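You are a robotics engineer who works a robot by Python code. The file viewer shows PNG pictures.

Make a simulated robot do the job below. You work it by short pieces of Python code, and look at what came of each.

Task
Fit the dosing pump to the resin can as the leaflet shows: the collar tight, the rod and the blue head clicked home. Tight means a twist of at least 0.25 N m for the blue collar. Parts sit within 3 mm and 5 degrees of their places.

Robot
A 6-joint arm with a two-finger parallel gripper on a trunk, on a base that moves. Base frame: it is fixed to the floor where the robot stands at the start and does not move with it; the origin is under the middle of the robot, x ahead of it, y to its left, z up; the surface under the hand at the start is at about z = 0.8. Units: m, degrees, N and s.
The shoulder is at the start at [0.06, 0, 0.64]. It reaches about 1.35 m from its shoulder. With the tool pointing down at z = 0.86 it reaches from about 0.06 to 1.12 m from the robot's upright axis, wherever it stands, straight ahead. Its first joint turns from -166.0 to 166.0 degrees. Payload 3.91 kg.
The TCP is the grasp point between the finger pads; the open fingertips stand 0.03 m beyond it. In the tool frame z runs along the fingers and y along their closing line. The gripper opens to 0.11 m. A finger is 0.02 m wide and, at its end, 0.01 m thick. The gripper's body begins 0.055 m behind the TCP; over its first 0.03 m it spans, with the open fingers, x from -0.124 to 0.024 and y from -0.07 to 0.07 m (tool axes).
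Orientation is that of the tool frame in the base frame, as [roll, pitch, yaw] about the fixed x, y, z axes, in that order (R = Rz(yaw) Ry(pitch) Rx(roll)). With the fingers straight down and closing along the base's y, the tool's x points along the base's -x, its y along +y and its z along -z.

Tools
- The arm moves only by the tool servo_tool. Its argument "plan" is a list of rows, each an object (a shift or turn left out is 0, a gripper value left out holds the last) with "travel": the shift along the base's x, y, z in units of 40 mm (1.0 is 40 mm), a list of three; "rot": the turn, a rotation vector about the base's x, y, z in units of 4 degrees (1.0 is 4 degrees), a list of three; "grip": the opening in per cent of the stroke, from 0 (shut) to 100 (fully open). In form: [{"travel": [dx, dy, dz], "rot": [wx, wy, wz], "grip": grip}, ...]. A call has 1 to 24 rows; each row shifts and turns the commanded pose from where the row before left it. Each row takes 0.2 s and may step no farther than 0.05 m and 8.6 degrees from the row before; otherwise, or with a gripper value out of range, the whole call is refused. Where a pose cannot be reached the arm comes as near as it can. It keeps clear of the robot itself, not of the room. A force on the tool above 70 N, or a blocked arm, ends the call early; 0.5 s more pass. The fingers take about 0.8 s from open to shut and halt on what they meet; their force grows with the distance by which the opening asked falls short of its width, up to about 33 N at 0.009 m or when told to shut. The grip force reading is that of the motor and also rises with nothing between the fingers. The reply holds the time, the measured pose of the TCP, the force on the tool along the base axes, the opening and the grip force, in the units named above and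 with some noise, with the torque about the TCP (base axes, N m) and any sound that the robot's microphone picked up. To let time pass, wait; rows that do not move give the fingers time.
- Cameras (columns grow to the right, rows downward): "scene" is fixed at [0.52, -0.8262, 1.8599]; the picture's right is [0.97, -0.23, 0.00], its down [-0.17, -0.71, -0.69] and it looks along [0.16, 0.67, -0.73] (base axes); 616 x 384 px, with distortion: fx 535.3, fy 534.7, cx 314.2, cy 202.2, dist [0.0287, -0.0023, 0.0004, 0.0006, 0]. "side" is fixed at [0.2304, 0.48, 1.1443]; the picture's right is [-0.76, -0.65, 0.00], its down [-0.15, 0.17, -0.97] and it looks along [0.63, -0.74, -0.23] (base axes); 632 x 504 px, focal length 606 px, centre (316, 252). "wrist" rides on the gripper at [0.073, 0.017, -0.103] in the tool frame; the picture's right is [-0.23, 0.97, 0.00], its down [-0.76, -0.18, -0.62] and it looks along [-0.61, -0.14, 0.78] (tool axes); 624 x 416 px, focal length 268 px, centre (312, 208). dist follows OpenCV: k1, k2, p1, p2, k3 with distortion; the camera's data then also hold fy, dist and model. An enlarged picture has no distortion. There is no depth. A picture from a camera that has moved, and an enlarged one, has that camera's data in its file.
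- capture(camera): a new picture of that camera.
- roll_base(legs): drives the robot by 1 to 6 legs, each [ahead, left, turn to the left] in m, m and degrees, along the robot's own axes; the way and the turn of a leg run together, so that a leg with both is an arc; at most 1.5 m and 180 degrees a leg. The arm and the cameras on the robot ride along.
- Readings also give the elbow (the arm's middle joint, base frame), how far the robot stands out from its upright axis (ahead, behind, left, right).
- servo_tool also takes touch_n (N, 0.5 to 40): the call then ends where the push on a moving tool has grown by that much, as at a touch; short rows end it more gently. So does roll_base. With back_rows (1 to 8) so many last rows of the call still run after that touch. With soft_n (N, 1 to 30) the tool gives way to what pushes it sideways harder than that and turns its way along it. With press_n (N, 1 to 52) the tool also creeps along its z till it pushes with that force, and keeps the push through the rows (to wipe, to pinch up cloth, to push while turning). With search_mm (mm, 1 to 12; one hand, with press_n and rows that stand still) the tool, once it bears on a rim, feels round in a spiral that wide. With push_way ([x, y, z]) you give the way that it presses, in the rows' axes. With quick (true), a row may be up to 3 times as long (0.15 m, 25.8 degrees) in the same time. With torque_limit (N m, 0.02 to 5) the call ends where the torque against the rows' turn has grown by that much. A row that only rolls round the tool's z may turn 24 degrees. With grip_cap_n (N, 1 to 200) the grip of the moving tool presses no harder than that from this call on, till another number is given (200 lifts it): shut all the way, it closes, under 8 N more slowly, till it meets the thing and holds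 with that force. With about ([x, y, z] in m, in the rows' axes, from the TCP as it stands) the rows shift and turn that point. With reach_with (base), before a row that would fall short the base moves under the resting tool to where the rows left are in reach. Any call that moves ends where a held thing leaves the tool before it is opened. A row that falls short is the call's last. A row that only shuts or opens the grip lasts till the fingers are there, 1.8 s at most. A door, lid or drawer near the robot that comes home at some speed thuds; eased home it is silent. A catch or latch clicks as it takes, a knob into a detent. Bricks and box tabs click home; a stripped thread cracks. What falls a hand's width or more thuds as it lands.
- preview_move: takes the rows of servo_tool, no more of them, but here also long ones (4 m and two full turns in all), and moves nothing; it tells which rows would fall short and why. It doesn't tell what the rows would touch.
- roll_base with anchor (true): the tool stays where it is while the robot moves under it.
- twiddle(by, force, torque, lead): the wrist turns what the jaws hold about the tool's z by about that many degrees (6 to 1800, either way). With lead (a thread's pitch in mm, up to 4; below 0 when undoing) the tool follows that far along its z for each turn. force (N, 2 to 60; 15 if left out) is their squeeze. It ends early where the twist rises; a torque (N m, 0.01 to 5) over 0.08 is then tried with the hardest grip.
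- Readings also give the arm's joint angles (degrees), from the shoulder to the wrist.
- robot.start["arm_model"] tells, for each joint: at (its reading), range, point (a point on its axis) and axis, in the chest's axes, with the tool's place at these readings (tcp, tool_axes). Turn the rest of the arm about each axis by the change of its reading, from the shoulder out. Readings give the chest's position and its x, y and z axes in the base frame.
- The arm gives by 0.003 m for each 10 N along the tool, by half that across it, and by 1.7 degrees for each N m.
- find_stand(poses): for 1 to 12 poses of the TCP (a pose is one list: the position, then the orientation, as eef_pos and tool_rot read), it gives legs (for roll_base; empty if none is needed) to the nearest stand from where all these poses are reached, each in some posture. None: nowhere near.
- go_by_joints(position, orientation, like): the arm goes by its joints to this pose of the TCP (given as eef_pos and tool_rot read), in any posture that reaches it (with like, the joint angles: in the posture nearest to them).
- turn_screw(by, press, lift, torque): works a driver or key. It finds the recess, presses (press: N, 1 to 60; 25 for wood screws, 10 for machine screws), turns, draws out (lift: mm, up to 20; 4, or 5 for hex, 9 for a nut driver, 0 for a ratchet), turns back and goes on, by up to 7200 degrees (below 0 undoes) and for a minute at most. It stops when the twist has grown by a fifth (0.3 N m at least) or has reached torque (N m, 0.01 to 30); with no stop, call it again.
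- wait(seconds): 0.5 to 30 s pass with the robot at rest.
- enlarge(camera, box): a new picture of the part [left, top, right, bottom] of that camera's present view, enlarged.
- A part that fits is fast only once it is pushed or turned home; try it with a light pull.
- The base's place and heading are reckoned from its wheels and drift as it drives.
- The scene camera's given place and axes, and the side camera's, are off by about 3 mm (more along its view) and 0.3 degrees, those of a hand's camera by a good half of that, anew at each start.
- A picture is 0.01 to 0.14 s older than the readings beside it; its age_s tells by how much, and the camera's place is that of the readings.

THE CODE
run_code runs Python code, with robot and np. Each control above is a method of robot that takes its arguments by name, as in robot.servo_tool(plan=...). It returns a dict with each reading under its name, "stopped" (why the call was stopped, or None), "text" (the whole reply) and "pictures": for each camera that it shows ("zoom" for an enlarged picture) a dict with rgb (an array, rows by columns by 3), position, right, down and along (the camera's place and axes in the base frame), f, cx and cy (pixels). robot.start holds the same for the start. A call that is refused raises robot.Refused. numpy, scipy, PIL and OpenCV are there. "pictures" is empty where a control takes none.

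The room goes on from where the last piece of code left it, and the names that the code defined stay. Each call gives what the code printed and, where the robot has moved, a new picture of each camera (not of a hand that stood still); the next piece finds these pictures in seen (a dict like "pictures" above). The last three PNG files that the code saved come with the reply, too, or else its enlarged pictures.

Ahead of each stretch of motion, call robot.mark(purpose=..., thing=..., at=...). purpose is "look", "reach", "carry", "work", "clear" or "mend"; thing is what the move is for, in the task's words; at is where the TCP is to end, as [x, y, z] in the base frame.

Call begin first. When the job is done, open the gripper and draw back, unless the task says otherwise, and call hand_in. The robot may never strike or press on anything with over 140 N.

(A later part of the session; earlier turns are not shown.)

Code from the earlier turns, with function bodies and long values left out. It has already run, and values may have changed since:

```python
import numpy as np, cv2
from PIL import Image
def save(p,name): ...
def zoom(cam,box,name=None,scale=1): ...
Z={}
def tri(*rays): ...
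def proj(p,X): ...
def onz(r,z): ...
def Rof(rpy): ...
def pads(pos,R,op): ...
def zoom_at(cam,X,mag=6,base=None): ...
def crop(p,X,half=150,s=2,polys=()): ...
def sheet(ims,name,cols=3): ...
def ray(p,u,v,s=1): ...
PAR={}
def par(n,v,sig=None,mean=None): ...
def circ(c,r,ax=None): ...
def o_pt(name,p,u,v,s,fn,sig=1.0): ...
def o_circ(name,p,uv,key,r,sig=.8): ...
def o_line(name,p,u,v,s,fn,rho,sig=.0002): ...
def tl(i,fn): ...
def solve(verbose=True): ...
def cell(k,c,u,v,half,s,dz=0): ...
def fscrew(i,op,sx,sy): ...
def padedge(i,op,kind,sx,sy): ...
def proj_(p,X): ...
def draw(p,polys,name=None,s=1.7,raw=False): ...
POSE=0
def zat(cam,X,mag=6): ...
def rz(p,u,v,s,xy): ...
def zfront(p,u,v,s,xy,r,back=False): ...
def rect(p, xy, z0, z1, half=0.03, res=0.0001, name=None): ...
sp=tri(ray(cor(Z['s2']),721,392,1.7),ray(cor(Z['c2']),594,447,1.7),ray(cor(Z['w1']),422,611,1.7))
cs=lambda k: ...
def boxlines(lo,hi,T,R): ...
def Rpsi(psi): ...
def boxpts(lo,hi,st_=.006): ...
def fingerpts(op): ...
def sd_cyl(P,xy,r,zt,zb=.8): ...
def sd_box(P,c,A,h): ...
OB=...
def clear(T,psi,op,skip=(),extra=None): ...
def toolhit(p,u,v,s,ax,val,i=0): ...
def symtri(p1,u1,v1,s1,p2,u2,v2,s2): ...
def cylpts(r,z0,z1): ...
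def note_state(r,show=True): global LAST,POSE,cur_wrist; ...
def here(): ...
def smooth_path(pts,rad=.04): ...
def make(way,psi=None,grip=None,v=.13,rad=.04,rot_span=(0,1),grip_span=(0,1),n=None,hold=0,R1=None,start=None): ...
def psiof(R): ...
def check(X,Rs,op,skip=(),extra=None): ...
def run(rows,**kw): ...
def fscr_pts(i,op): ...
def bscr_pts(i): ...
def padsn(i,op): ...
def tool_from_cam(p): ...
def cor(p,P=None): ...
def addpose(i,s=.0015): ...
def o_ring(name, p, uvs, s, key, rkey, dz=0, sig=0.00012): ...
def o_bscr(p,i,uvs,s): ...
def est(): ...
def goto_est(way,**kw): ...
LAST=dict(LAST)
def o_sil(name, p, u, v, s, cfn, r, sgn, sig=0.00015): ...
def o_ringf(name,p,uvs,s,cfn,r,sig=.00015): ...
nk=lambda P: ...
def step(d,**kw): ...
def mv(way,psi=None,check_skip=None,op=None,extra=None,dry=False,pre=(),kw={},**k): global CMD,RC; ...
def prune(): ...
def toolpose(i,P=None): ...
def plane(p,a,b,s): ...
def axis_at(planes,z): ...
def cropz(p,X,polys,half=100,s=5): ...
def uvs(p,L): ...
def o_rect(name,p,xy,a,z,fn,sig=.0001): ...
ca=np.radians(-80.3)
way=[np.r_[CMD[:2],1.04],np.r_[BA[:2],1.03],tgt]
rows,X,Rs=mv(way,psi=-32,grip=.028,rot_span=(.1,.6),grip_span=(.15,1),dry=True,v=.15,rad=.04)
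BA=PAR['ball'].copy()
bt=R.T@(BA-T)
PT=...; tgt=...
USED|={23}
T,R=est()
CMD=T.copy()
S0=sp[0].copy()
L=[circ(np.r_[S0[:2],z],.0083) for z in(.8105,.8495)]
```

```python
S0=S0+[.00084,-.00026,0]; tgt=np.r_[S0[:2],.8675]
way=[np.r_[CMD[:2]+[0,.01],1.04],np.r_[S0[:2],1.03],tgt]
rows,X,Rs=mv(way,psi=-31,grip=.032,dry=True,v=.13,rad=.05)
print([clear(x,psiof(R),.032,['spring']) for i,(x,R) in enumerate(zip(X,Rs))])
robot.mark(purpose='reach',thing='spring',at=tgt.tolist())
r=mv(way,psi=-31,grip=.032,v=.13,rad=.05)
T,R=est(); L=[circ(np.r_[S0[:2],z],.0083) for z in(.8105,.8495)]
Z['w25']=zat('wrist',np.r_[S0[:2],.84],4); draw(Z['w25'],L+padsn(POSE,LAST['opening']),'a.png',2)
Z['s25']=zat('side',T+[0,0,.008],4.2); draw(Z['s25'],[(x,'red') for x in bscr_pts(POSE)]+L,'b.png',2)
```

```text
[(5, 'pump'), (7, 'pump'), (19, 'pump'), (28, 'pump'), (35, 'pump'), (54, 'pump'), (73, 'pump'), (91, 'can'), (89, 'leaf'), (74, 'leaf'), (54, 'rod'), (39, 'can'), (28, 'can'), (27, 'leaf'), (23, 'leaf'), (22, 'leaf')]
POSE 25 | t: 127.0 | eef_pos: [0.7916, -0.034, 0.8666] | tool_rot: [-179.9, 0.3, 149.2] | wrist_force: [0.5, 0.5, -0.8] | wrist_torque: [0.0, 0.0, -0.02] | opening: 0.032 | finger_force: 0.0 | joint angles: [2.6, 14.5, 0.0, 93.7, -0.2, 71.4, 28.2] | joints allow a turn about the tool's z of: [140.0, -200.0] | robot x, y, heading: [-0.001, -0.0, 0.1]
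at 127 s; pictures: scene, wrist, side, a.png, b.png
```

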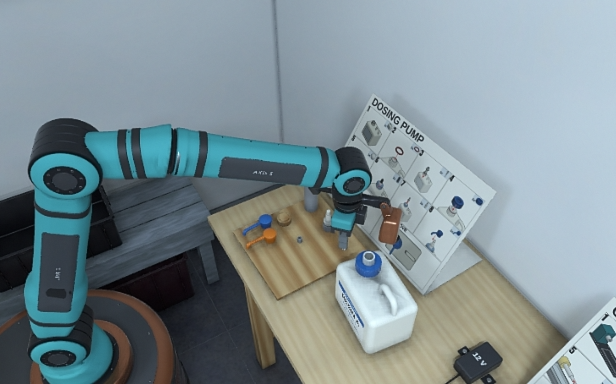

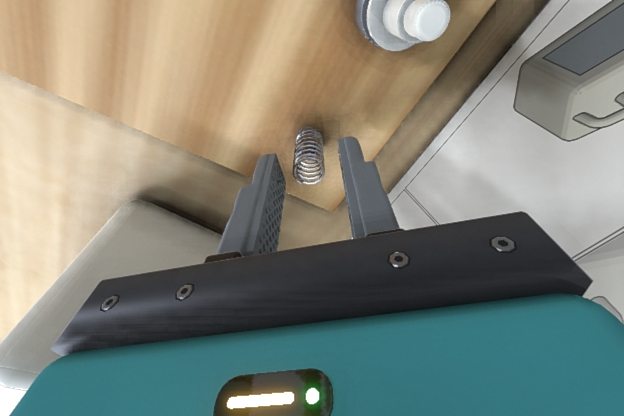

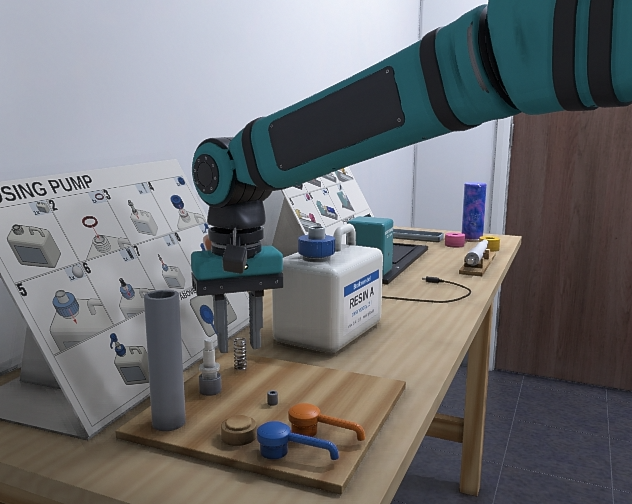

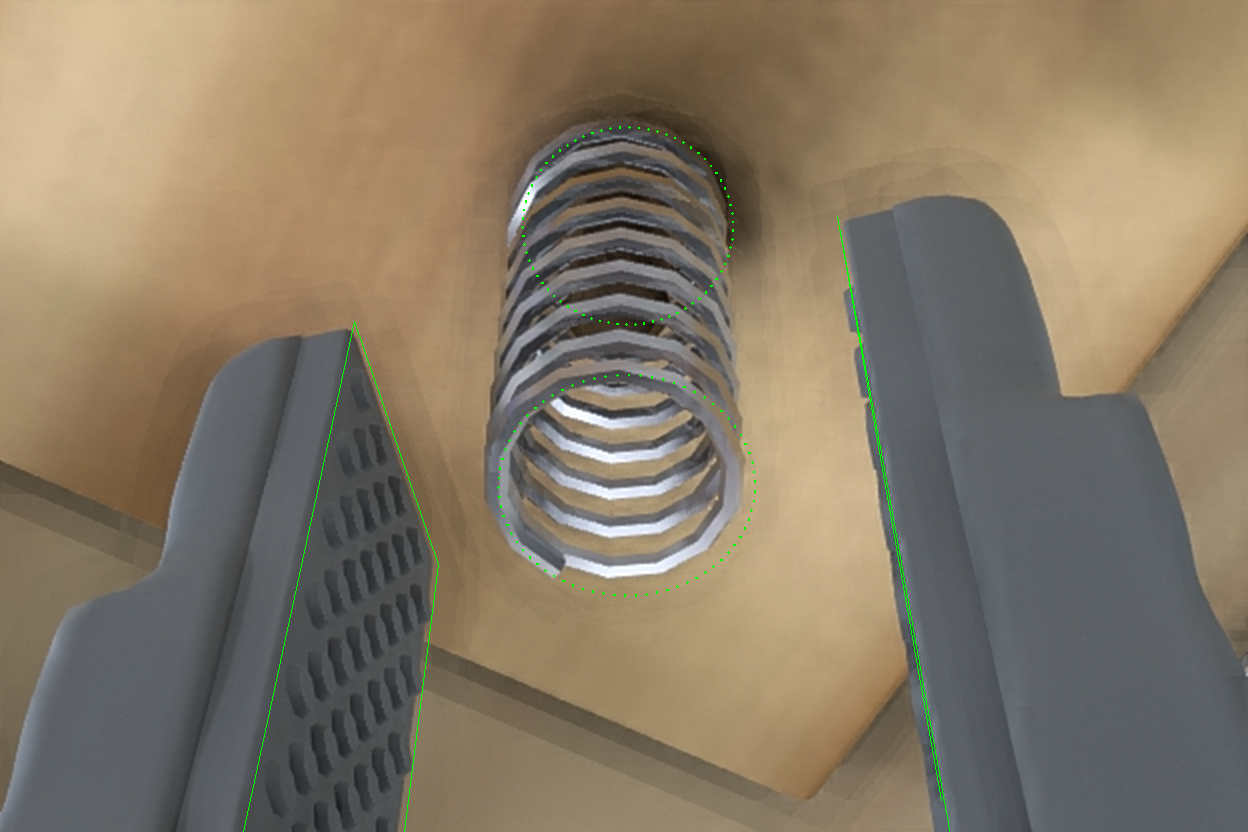

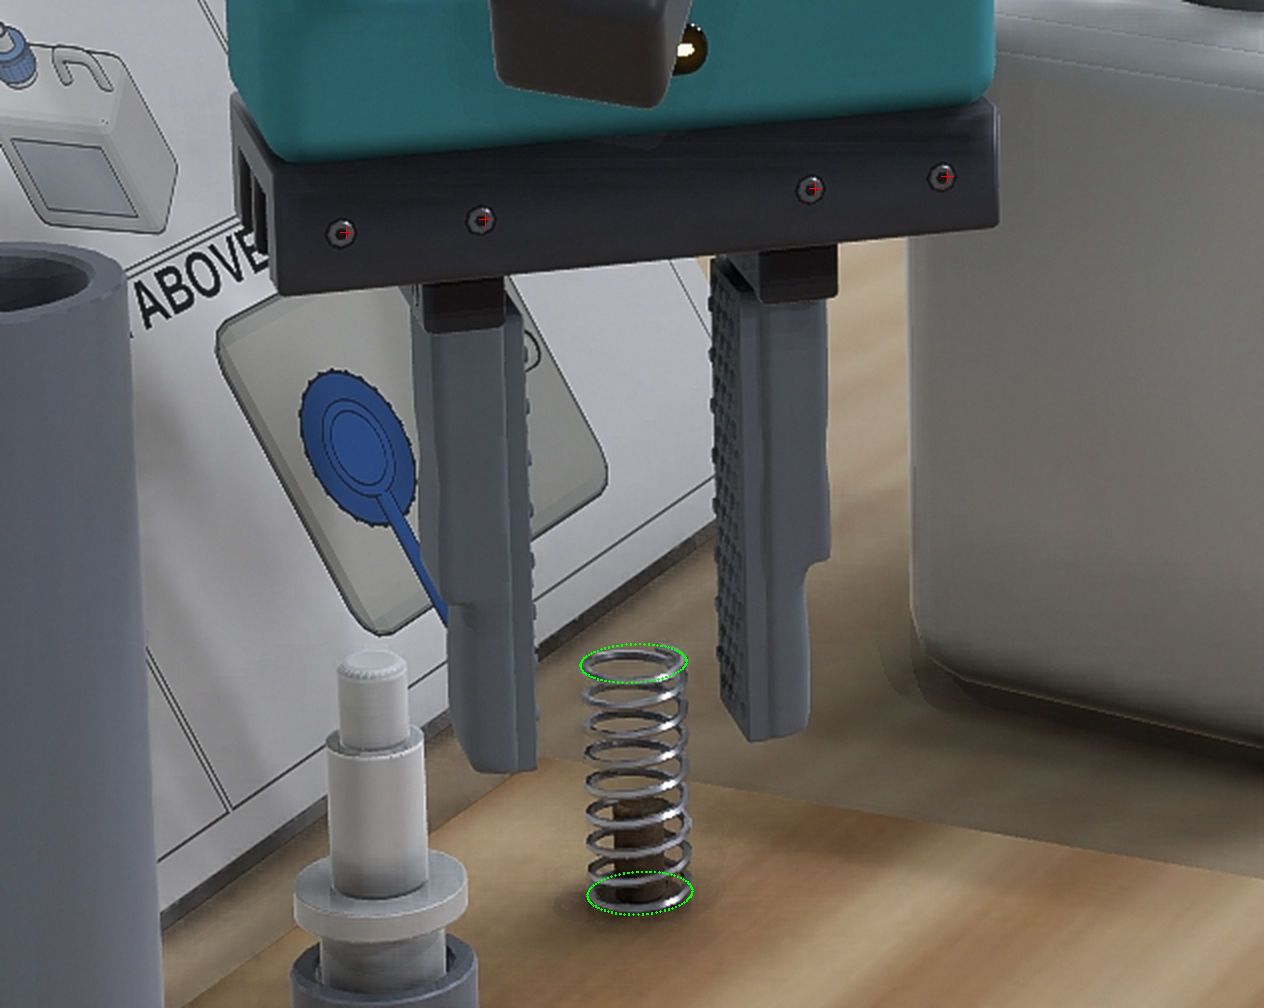

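```python
r=run([step([-1,-.35,0],grip=.023/.11*100),{'grip':0}],grip_cap_n=7)
if .013<LAST['opening']<.018:
    del OB['spring']
    tgt=np.r_[PT[:2],PT[2]+.058+.005]
    robot.mark(purpose='carry',thing='spring',at=[*PT[:2],1.011])
    ex=circ([0,0,-.058],.0085)
    r=mv([np.r_[CMD[:2],1.07],np.r_[tgt[:2],1.075],tgt],rad=.04,v=.13,check_skip=[],op=.016,extra=ex)
    T,R=est(); L=[circ(T+R@[0,0,z],.0083) for z in(.018,.057)]
    Z['w27']=zat('wrist',T-[0,0,.04],4); draw(Z['w27'],L+[(circ(PT,.0125),'red')],'a.png',2)
    Z['s27']=zat('side',PT+[0,0,.02],6); rect(Z['s27'],PT,.965,1.035,.025,res=.00007,name='b.png')
    Z['c27']=zat('scene',PT+[0,0,.01],6); rect(Z['c27'],PT,.955,1.025,.025,res=.00007,name='c.png')
```

```text
POSE 26 | t: 128.5 | eef_pos: [0.7904, -0.0351, 0.8676] | tool_rot: [-180.0, 0.1, 149.4] | wrist_force: [-0.4, -0.8, 0.5] | wrist_torque: [0.01, -0.03, 0.04] | opening: 0.0164 | finger_force: 7.3 | joint angles: [2.7, 14.4, 0.0, 93.8, -0.2, 71.5, 28.1] | joints allow a turn about the tool's z of: [140.0, -200.0] | robot x, y, heading: [-0.001, -0.0, 0.1]
clear ((5, 'pump'), 17, 18) rows 17
POSE 27 | t: 132.9 | eef_pos: [0.7911, -0.1956, 1.0414] | tool_rot: [-180.0, 0.1, 149.4] | wrist_force: [-0.1, 0.5, -1.0] | wrist_torque: [-0.04, 0.01, 0.01] | opening: 0.0164 | finger_force: 7.1 | joint angles: [15.0, 15.5, 0.0, 74.0, -0.1, 90.2, 15.8] | joints allow a turn about the tool's z of: [150.0, -180.0] | robot x, y, heading: [-0.001, -0.0, 0.1]
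at 133 s; pictures: scene, wrist, side, a.png, b.png, c.png
```

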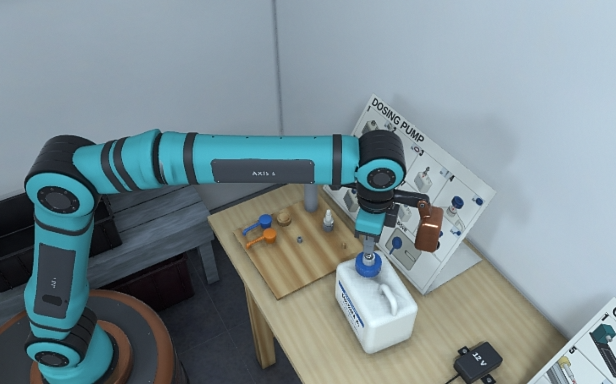

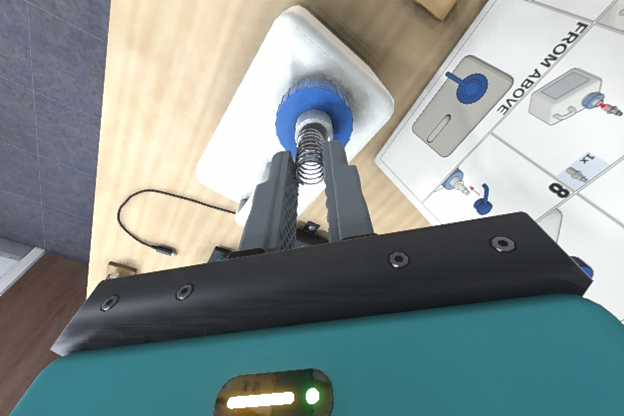

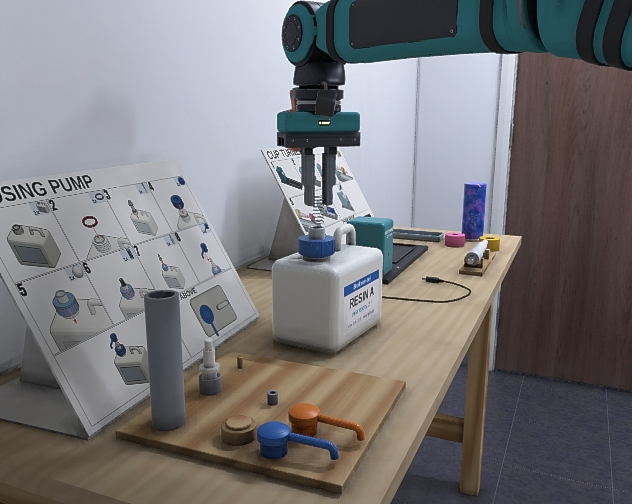

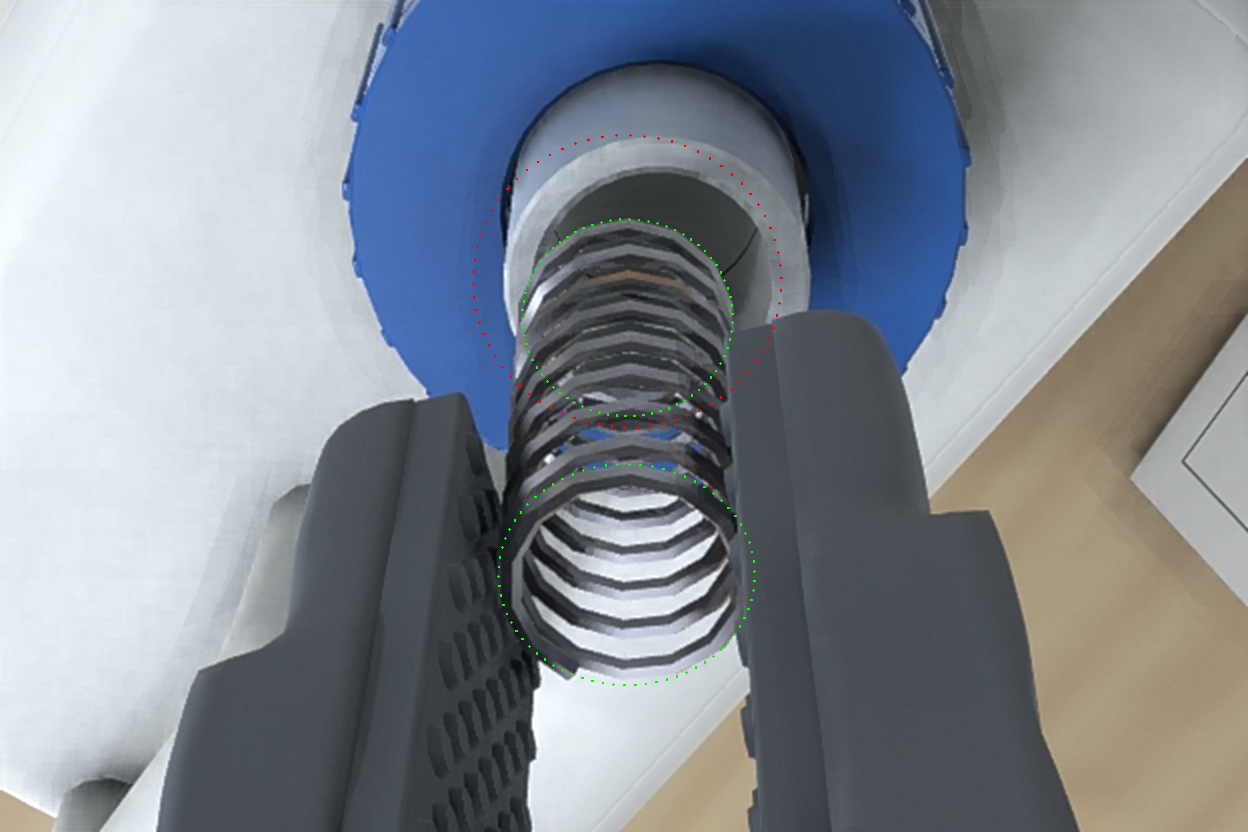

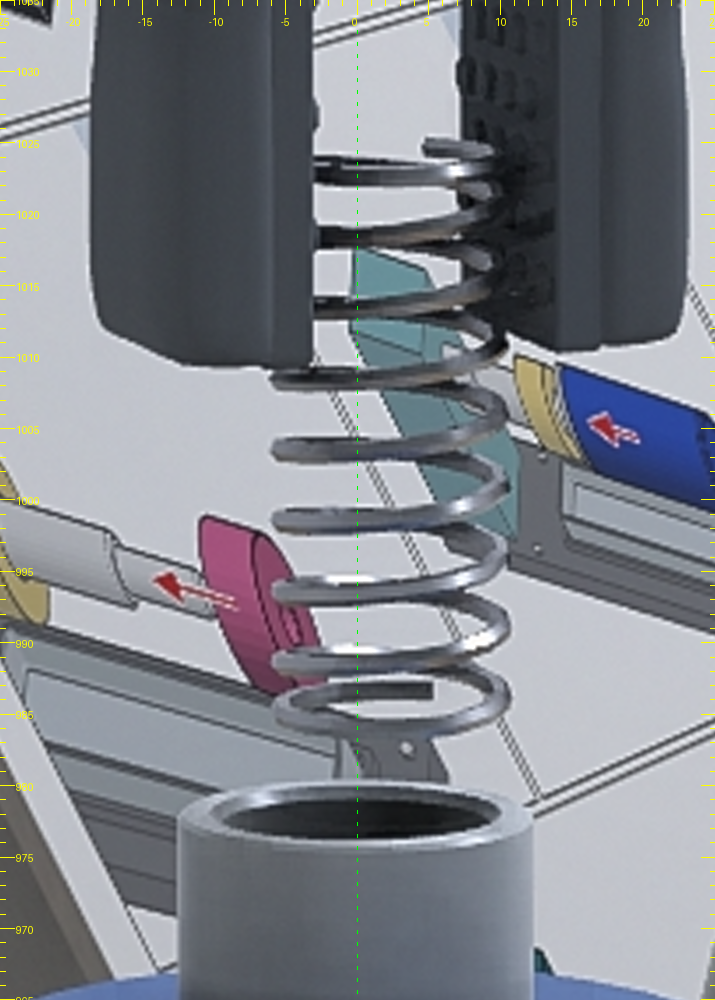

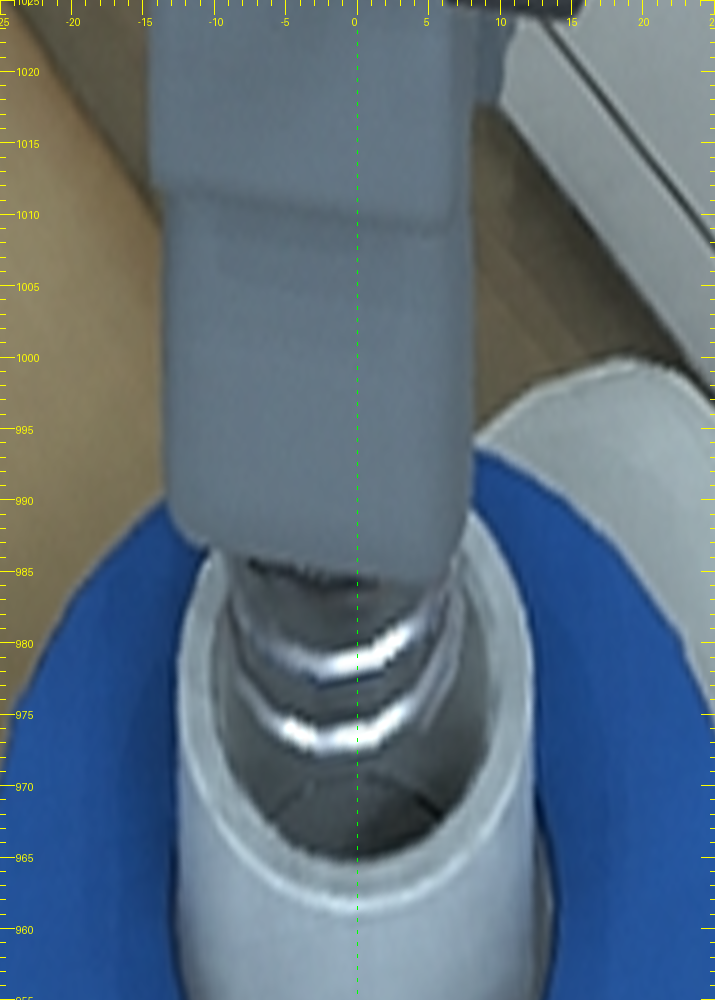

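```python
def look2(X,z0,z1,half=.025,res=.00007):
    a=zat('side',np.r_[X[:2],(z0+z1)/2],6); b=zat('scene',np.r_[X[:2],(z0+z1)/2-.01],6)
    sheet([rect(a,X,z0,z1,half,res),rect(b,X,z0-.01,z1-.01,half,res)],'b.png',2); return a,b
r=run([step([1,1.1,-2]),step([.5,.6,-2]),step([0,0,-1])])
look2(PT,.965,1.02)
Z['w28']=zat('wrist',PT+[0,0,.015],4); draw(Z['w28'],[],'a.png',1.6)
```

```text
POSE 28 | t: 133.7 | eef_pos: [0.7917, -0.1938, 1.0362] | tool_rot: [-179.8, 0.1, 149.3] | wrist_force: [-0.1, 0.2, -0.4] | wrist_torque: [0.0, 0.0, 0.01] | opening: 0.0164 | finger_force: 7.1 | joint angles: [14.8, 15.6, 0.0, 74.4, -0.1, 89.7, 16.0] | joints allow a turn about the tool's z of: [150.0, -180.0] | robot x, y, heading: [-0.001, -0.0, 0.1]
at 134 s; pictures: scene, wrist, side, b.png, a.png
```

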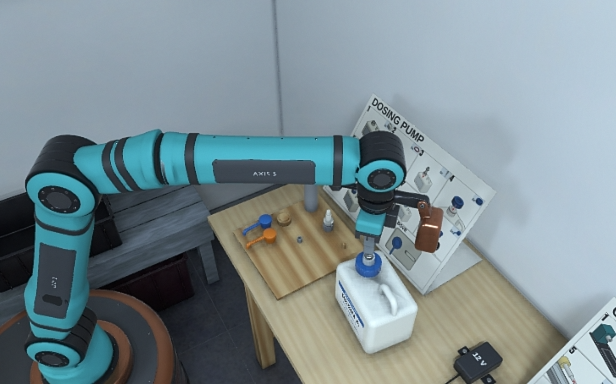

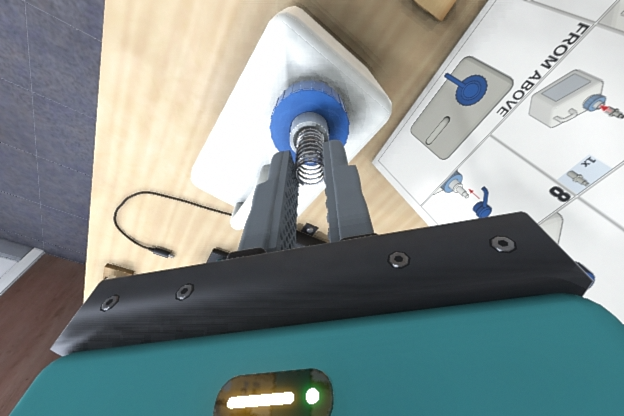

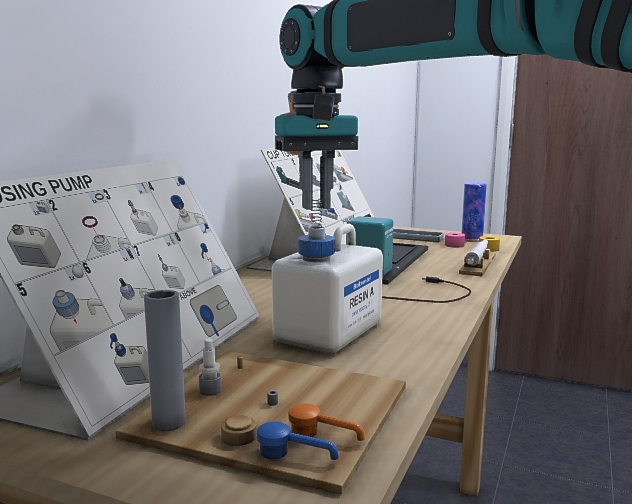

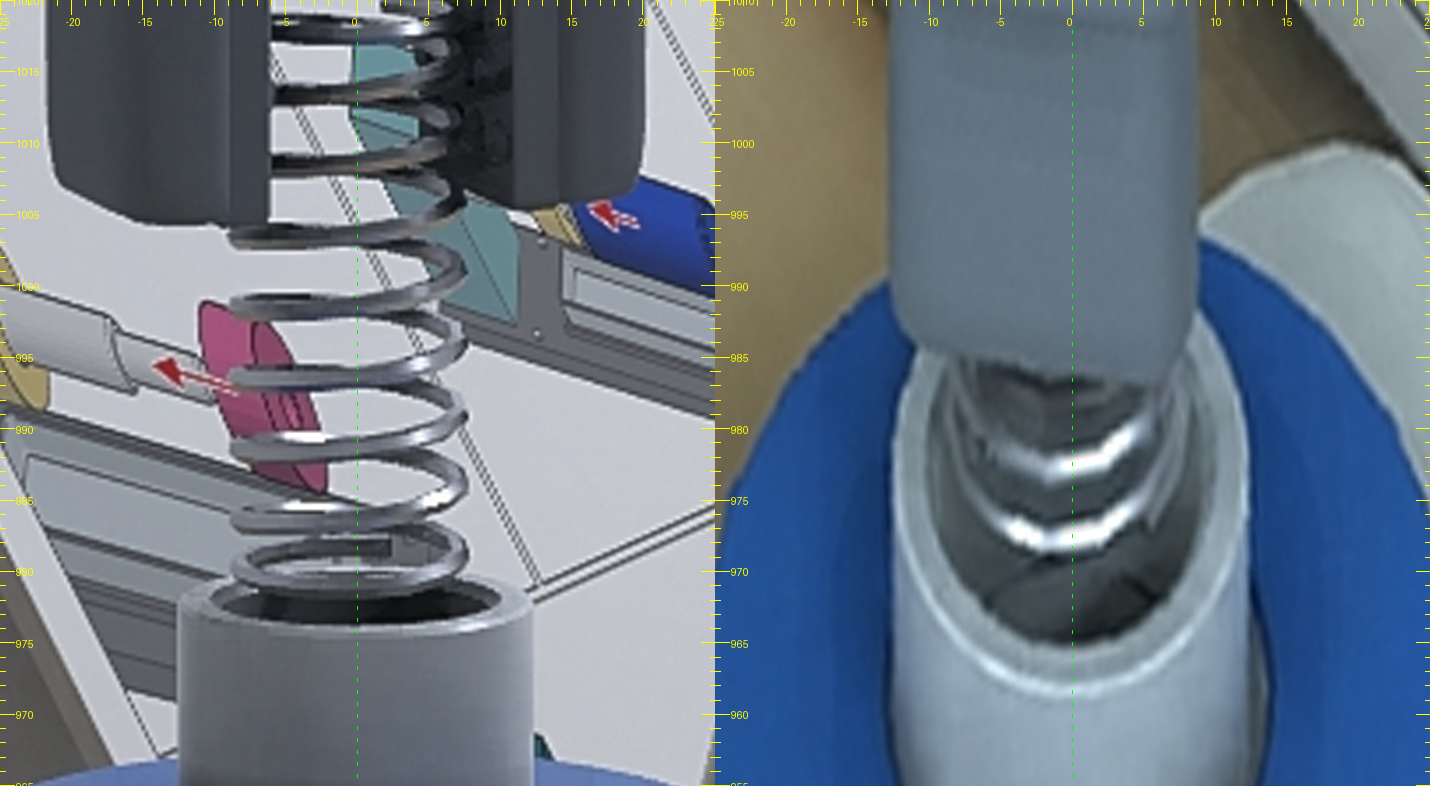

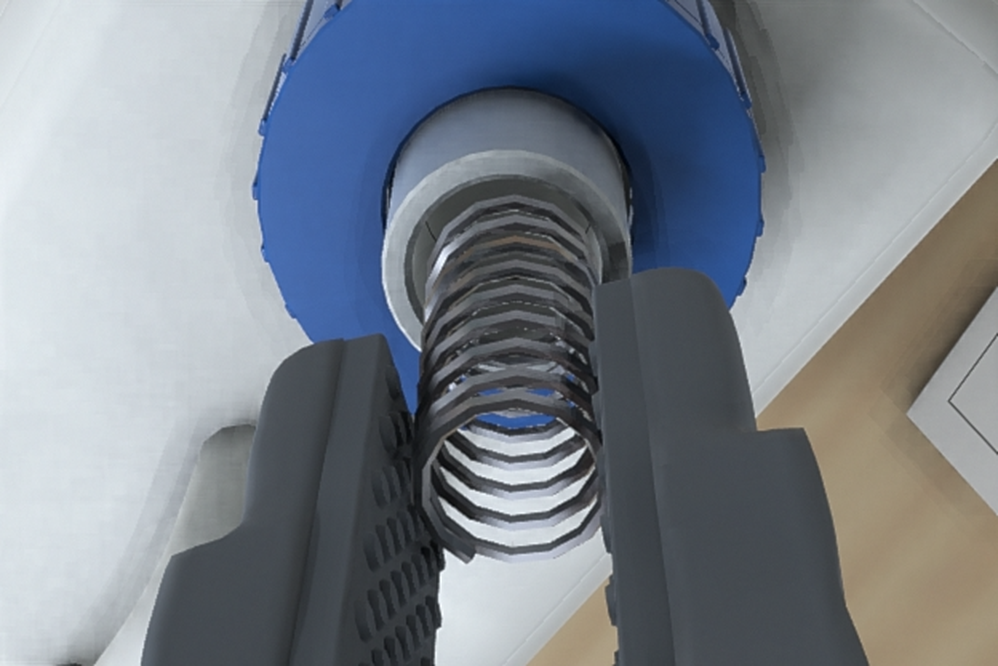

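```python
r=run([step([0,-.3,-1.5]),step([0,0,-2.5]),step([0,0,-4]),step([0,0,-5]),step([0,0,-5]),step([0,0,-4]),step([0,0,-2])],touch_n=3)
look2(PT,.965,1.02)
```

```text
POSE 29 | t: 134.8 | eef_pos: [0.7919, -0.1926, 1.0339] | tool_rot: [-180.0, 0.1, 149.3] | wrist_force: [-0.5, 1.2, 0.2] | wrist_torque: [0.03, 0.02, -0.04] | opening: 0.0163 | finger_force: 7.1 | joint angles: [14.7, 15.6, 0.0, 74.5, -0.1, 89.6, 16.0] | joints allow a turn about the tool's z of: [150.0, -180.0] | robot x, y, heading: [-0.001, -0.0, 0.1] | stopped in row 3: the force on the tool changed by as much as was asked; the commanded pose now lies on the row's line, as far along as the tool got
at 135 s; pictures: scene, wrist, side, b.png
```

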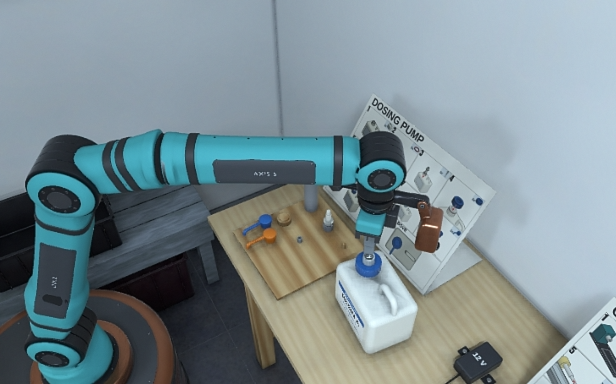

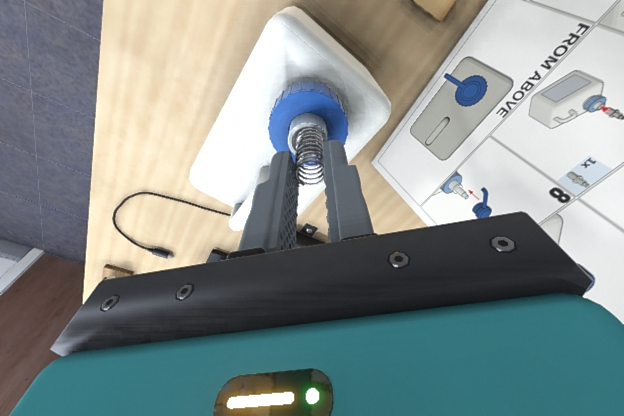

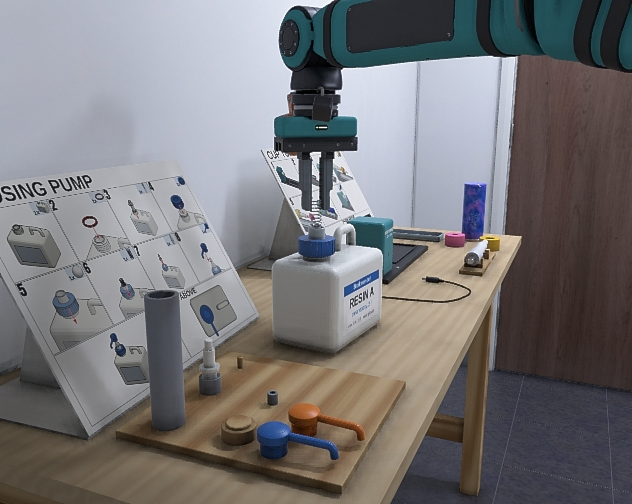

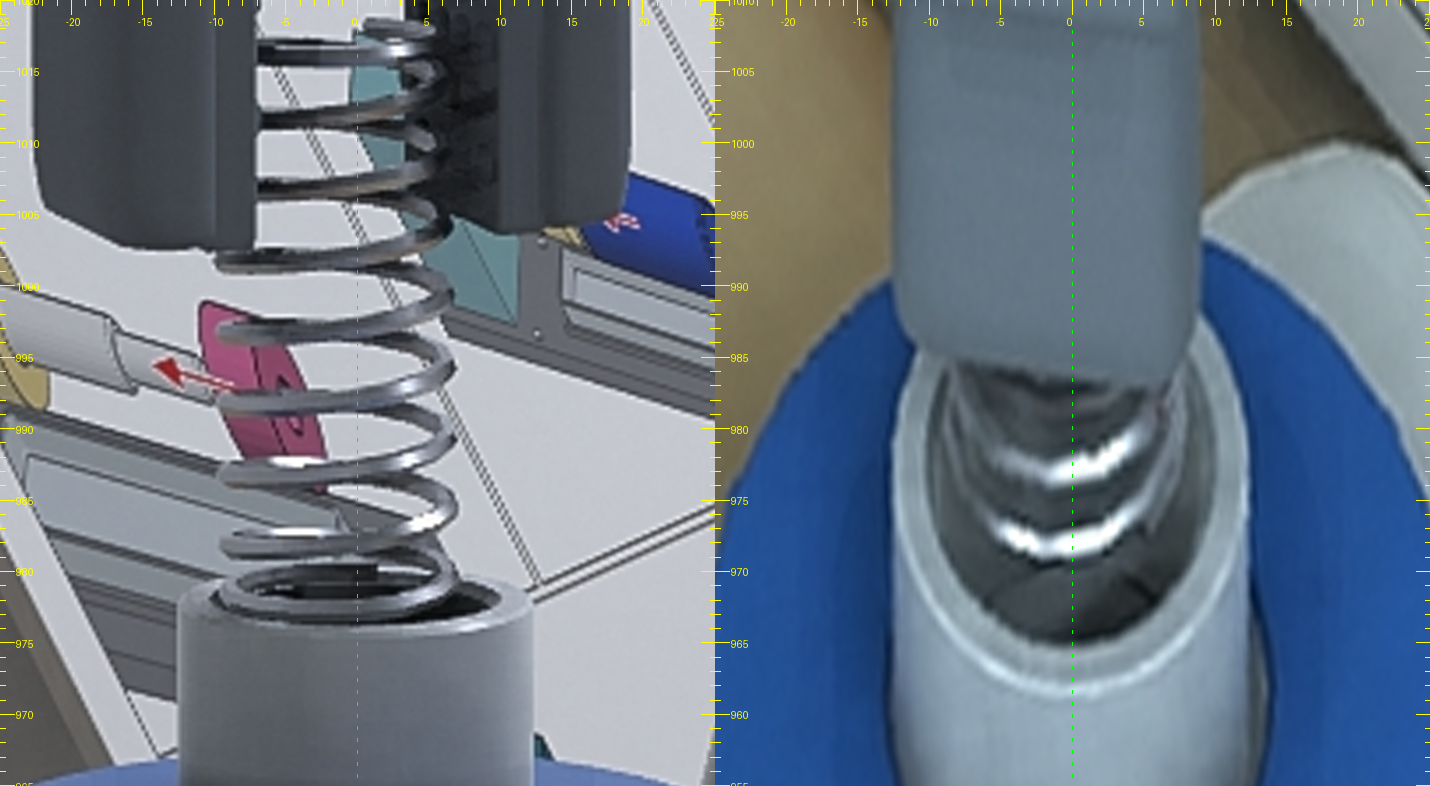

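```python
r=run([step([-.5,-1.3,.3]),step([0,0,0]),step([0,0,-1.5]),step([0,0,-2]),step([0,0,-4]),step([0,0,-5]),step([0,0,-5]),step([0,0,-3.5]),step([0,0,-1.5])],touch_n=3)
look2(PT,.965,1.02)
```

```text
POSE 30 | t: 137.0 | eef_pos: [0.7892, -0.1937, 1.0128] | tool_rot: [-180.0, 0.1, 149.3] | wrist_force: [0.2, -0.6, -0.4] | wrist_torque: [0.01, 0.02, -0.03] | opening: 0.0162 | finger_force: 7.0 | joint angles: [14.8, 15.4, 0.0, 77.1, -0.1, 87.3, 15.9] | joints allow a turn about the tool's z of: [150.0, -180.0] | robot x, y, heading: [-0.001, -0.0, 0.1]
at 137 s; pictures: scene, wrist, side, b.png
```

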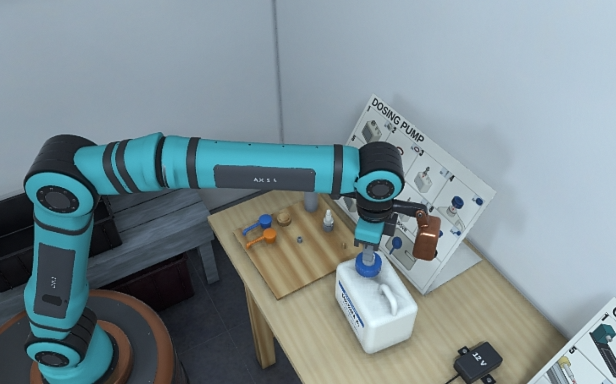

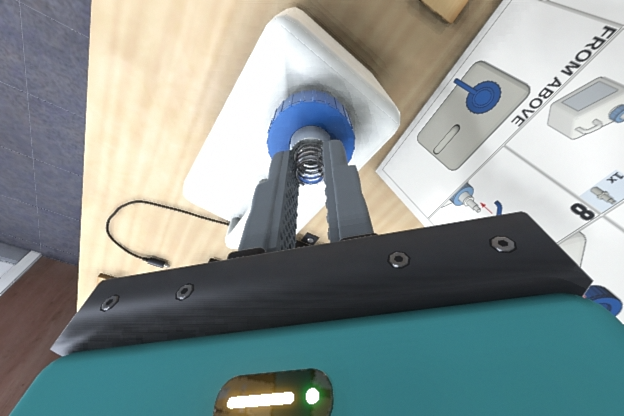

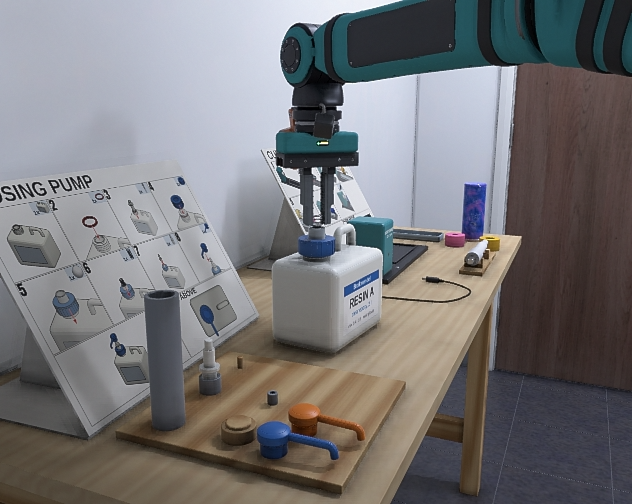

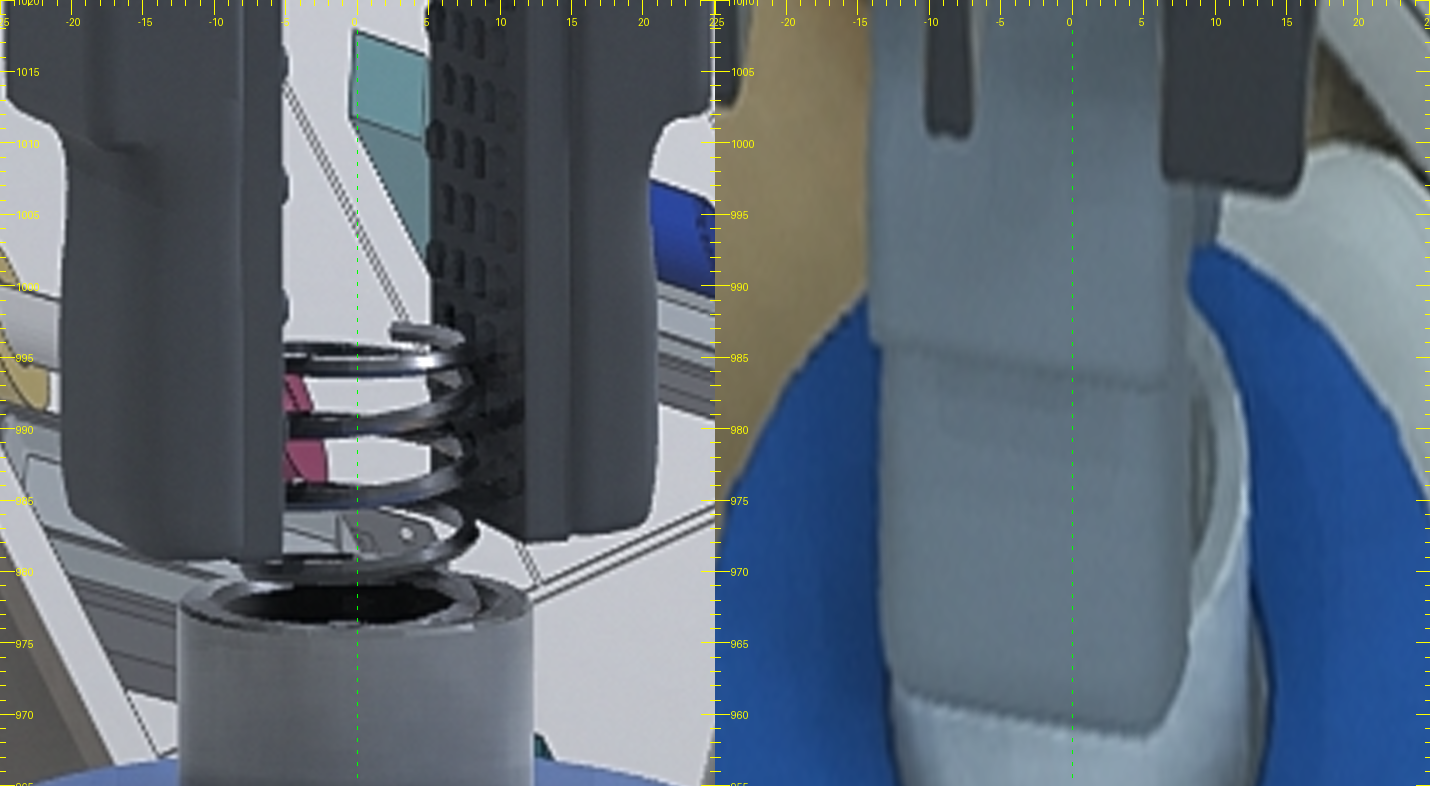

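```python
CMD=np.r_[PT[:2]+[-.0003,.0002],1.0123]
robot.mark(purpose='clear',thing='spring',at=CMD.tolist())
r=run([{'grip':.028/.11*100},{'travel':[0,0,0]}])
Z['w31']=zat('wrist',PT,6); im=np.array(draw(Z['w31'],[],s=1.8)).astype(float); Image.fromarray(np.clip(255*(im/255)**.6,0,255).astype(np.uint8)).save('a.png')
RD=PAR['rodtop'].copy(); look2(RD,.80,.885,.02,.0001)
```

```text
POSE 31 | t: 137.7 | eef_pos: [0.7895, -0.1934, 1.0124] | tool_rot: [-180.0, 0.0, 149.3] | wrist_force: [0.0, -0.1, 0.4] | mean force: [-0.1, 0.05, 0.25] | wrist_torque: [-0.03, 0.01, 0.01] | opening: 0.028 | finger_force: 0.0 | joint angles: [14.8, 15.5, 0.0, 77.0, -0.1, 87.3, 15.9] | joints allow a turn about the tool's z of: [150.0, -180.0] | robot x, y, heading: [-0.001, -0.0, 0.1]
at 138 s; pictures: scene, wrist, side, a.png, b.png
```

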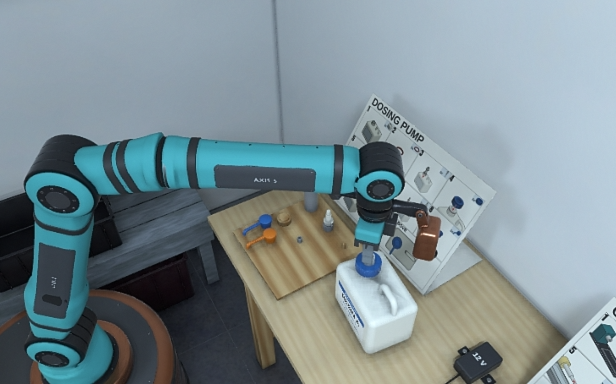

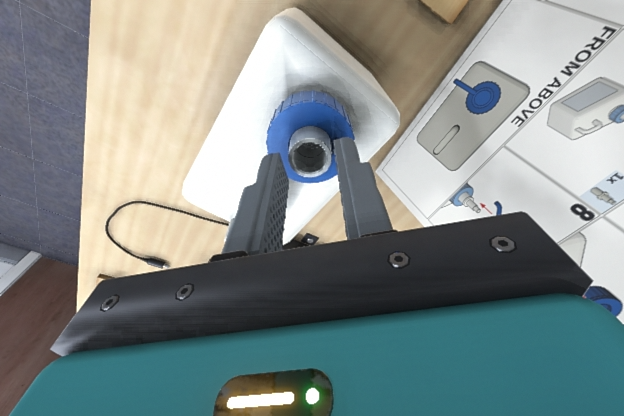

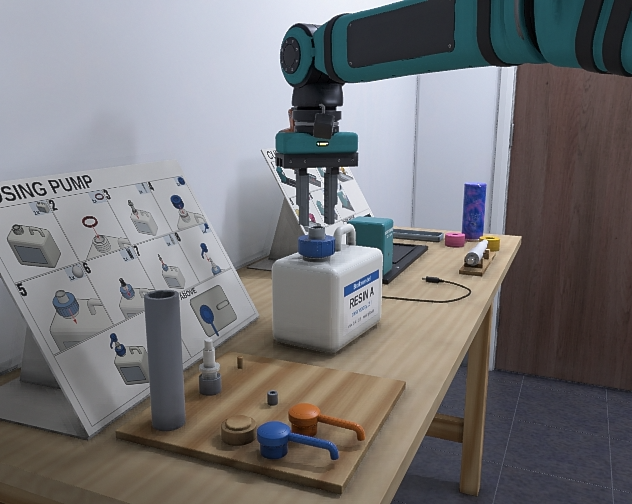

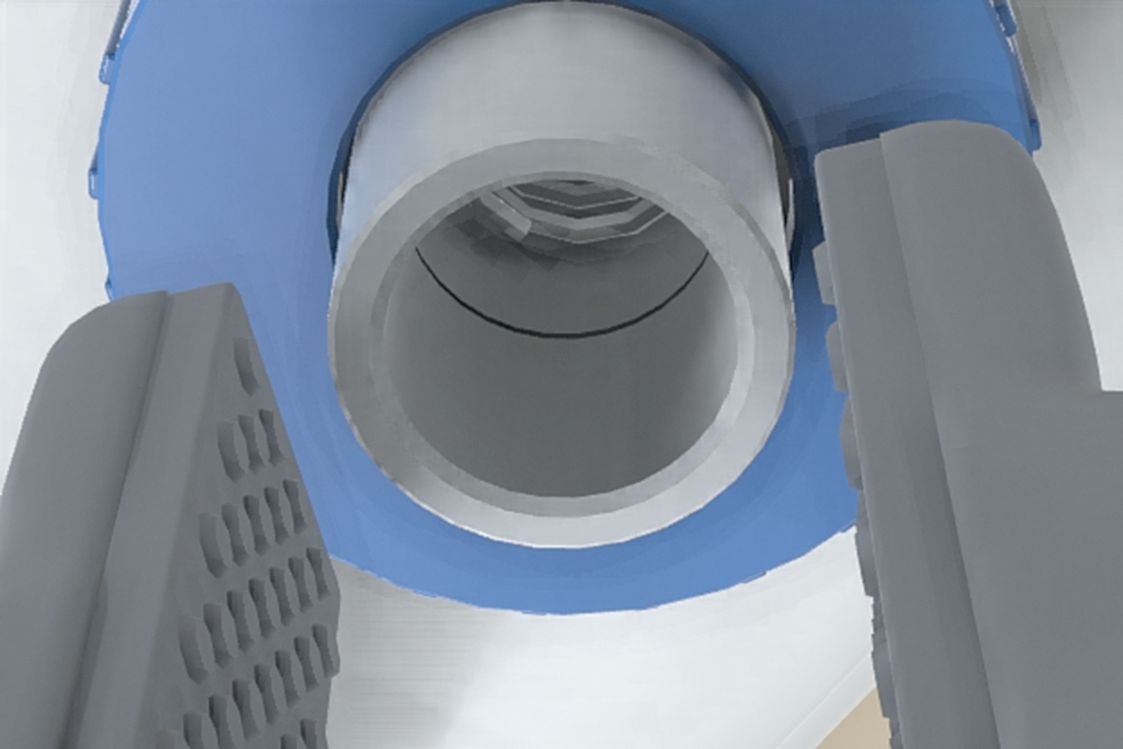

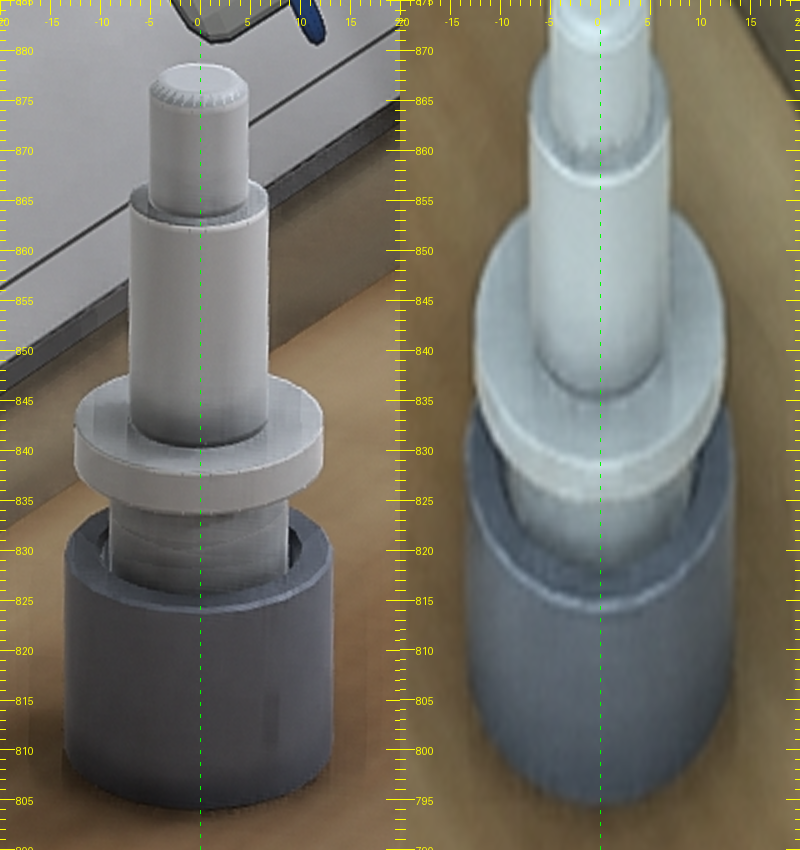

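```python
tgt=np.r_[RD[:2],.8752]
way=[np.r_[CMD[:2]+[0,.01],1.04],np.r_[RD[:2],1.035],tgt]
rows,X,Rs=mv(way,psi=-35,grip=.03,dry=True,v=.14,rad=.05,rot_span=(0,.6))
print([clear(x,psiof(R),.03,['rod']) for i,(x,R) in enumerate(zip(X,Rs))])
robot.mark(purpose='reach',thing='rod',at=tgt.tolist())
r=mv(way,psi=-35,v=.14,rad=.05,rot_span=(0,.6))
T,R=est(); L=[circ(RD-[0,0,.012],.007),circ(RD-[0,0,.0345],.0125),circ(RD,.004)]
Z['w32']=zat('wrist',RD-[0,0,.02],4); draw(Z['w32'],L,'a.png',2)
Z['s32']=zat('side',T+[0,0,.008],4.2); draw(Z['s32'],[(x,'red') for x in bscr_pts(POSE)]+L,'b.png',2)
```

```text
[(5, 'pump'), (8, 'pump'), (20, 'pump'), (30, 'pump'), (43, 'pump'), (65, 'pump'), (90, 'pump'), (118, 'pump'), (93, 'holder'), (64, 'holder'), (45, 'holder'), (41, 'holder'), (36, 'holder'), (24, 'holder'), (23, 'holder'), (19, 'holder'), (16, 'holder')]
POSE 32 | t: 142.1 | eef_pos: [0.7691, 0.037, 0.8765] | tool_rot: [-179.9, 0.4, 145.1] | wrist_force: [-0.3, -0.4, 0.4] | wrist_torque: [0.02, 0.02, 0.03] | opening: 0.028 | finger_force: 0.1 | joint angles: [-3.0, 12.2, 0.0, 95.9, -0.3, 71.5, 38.1] | joints allow a turn about the tool's z of: [130.0, -210.0] | robot x, y, heading: [-0.001, -0.0, 0.1]
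at 142 s; pictures: scene, wrist, side, a.png, b.png
```

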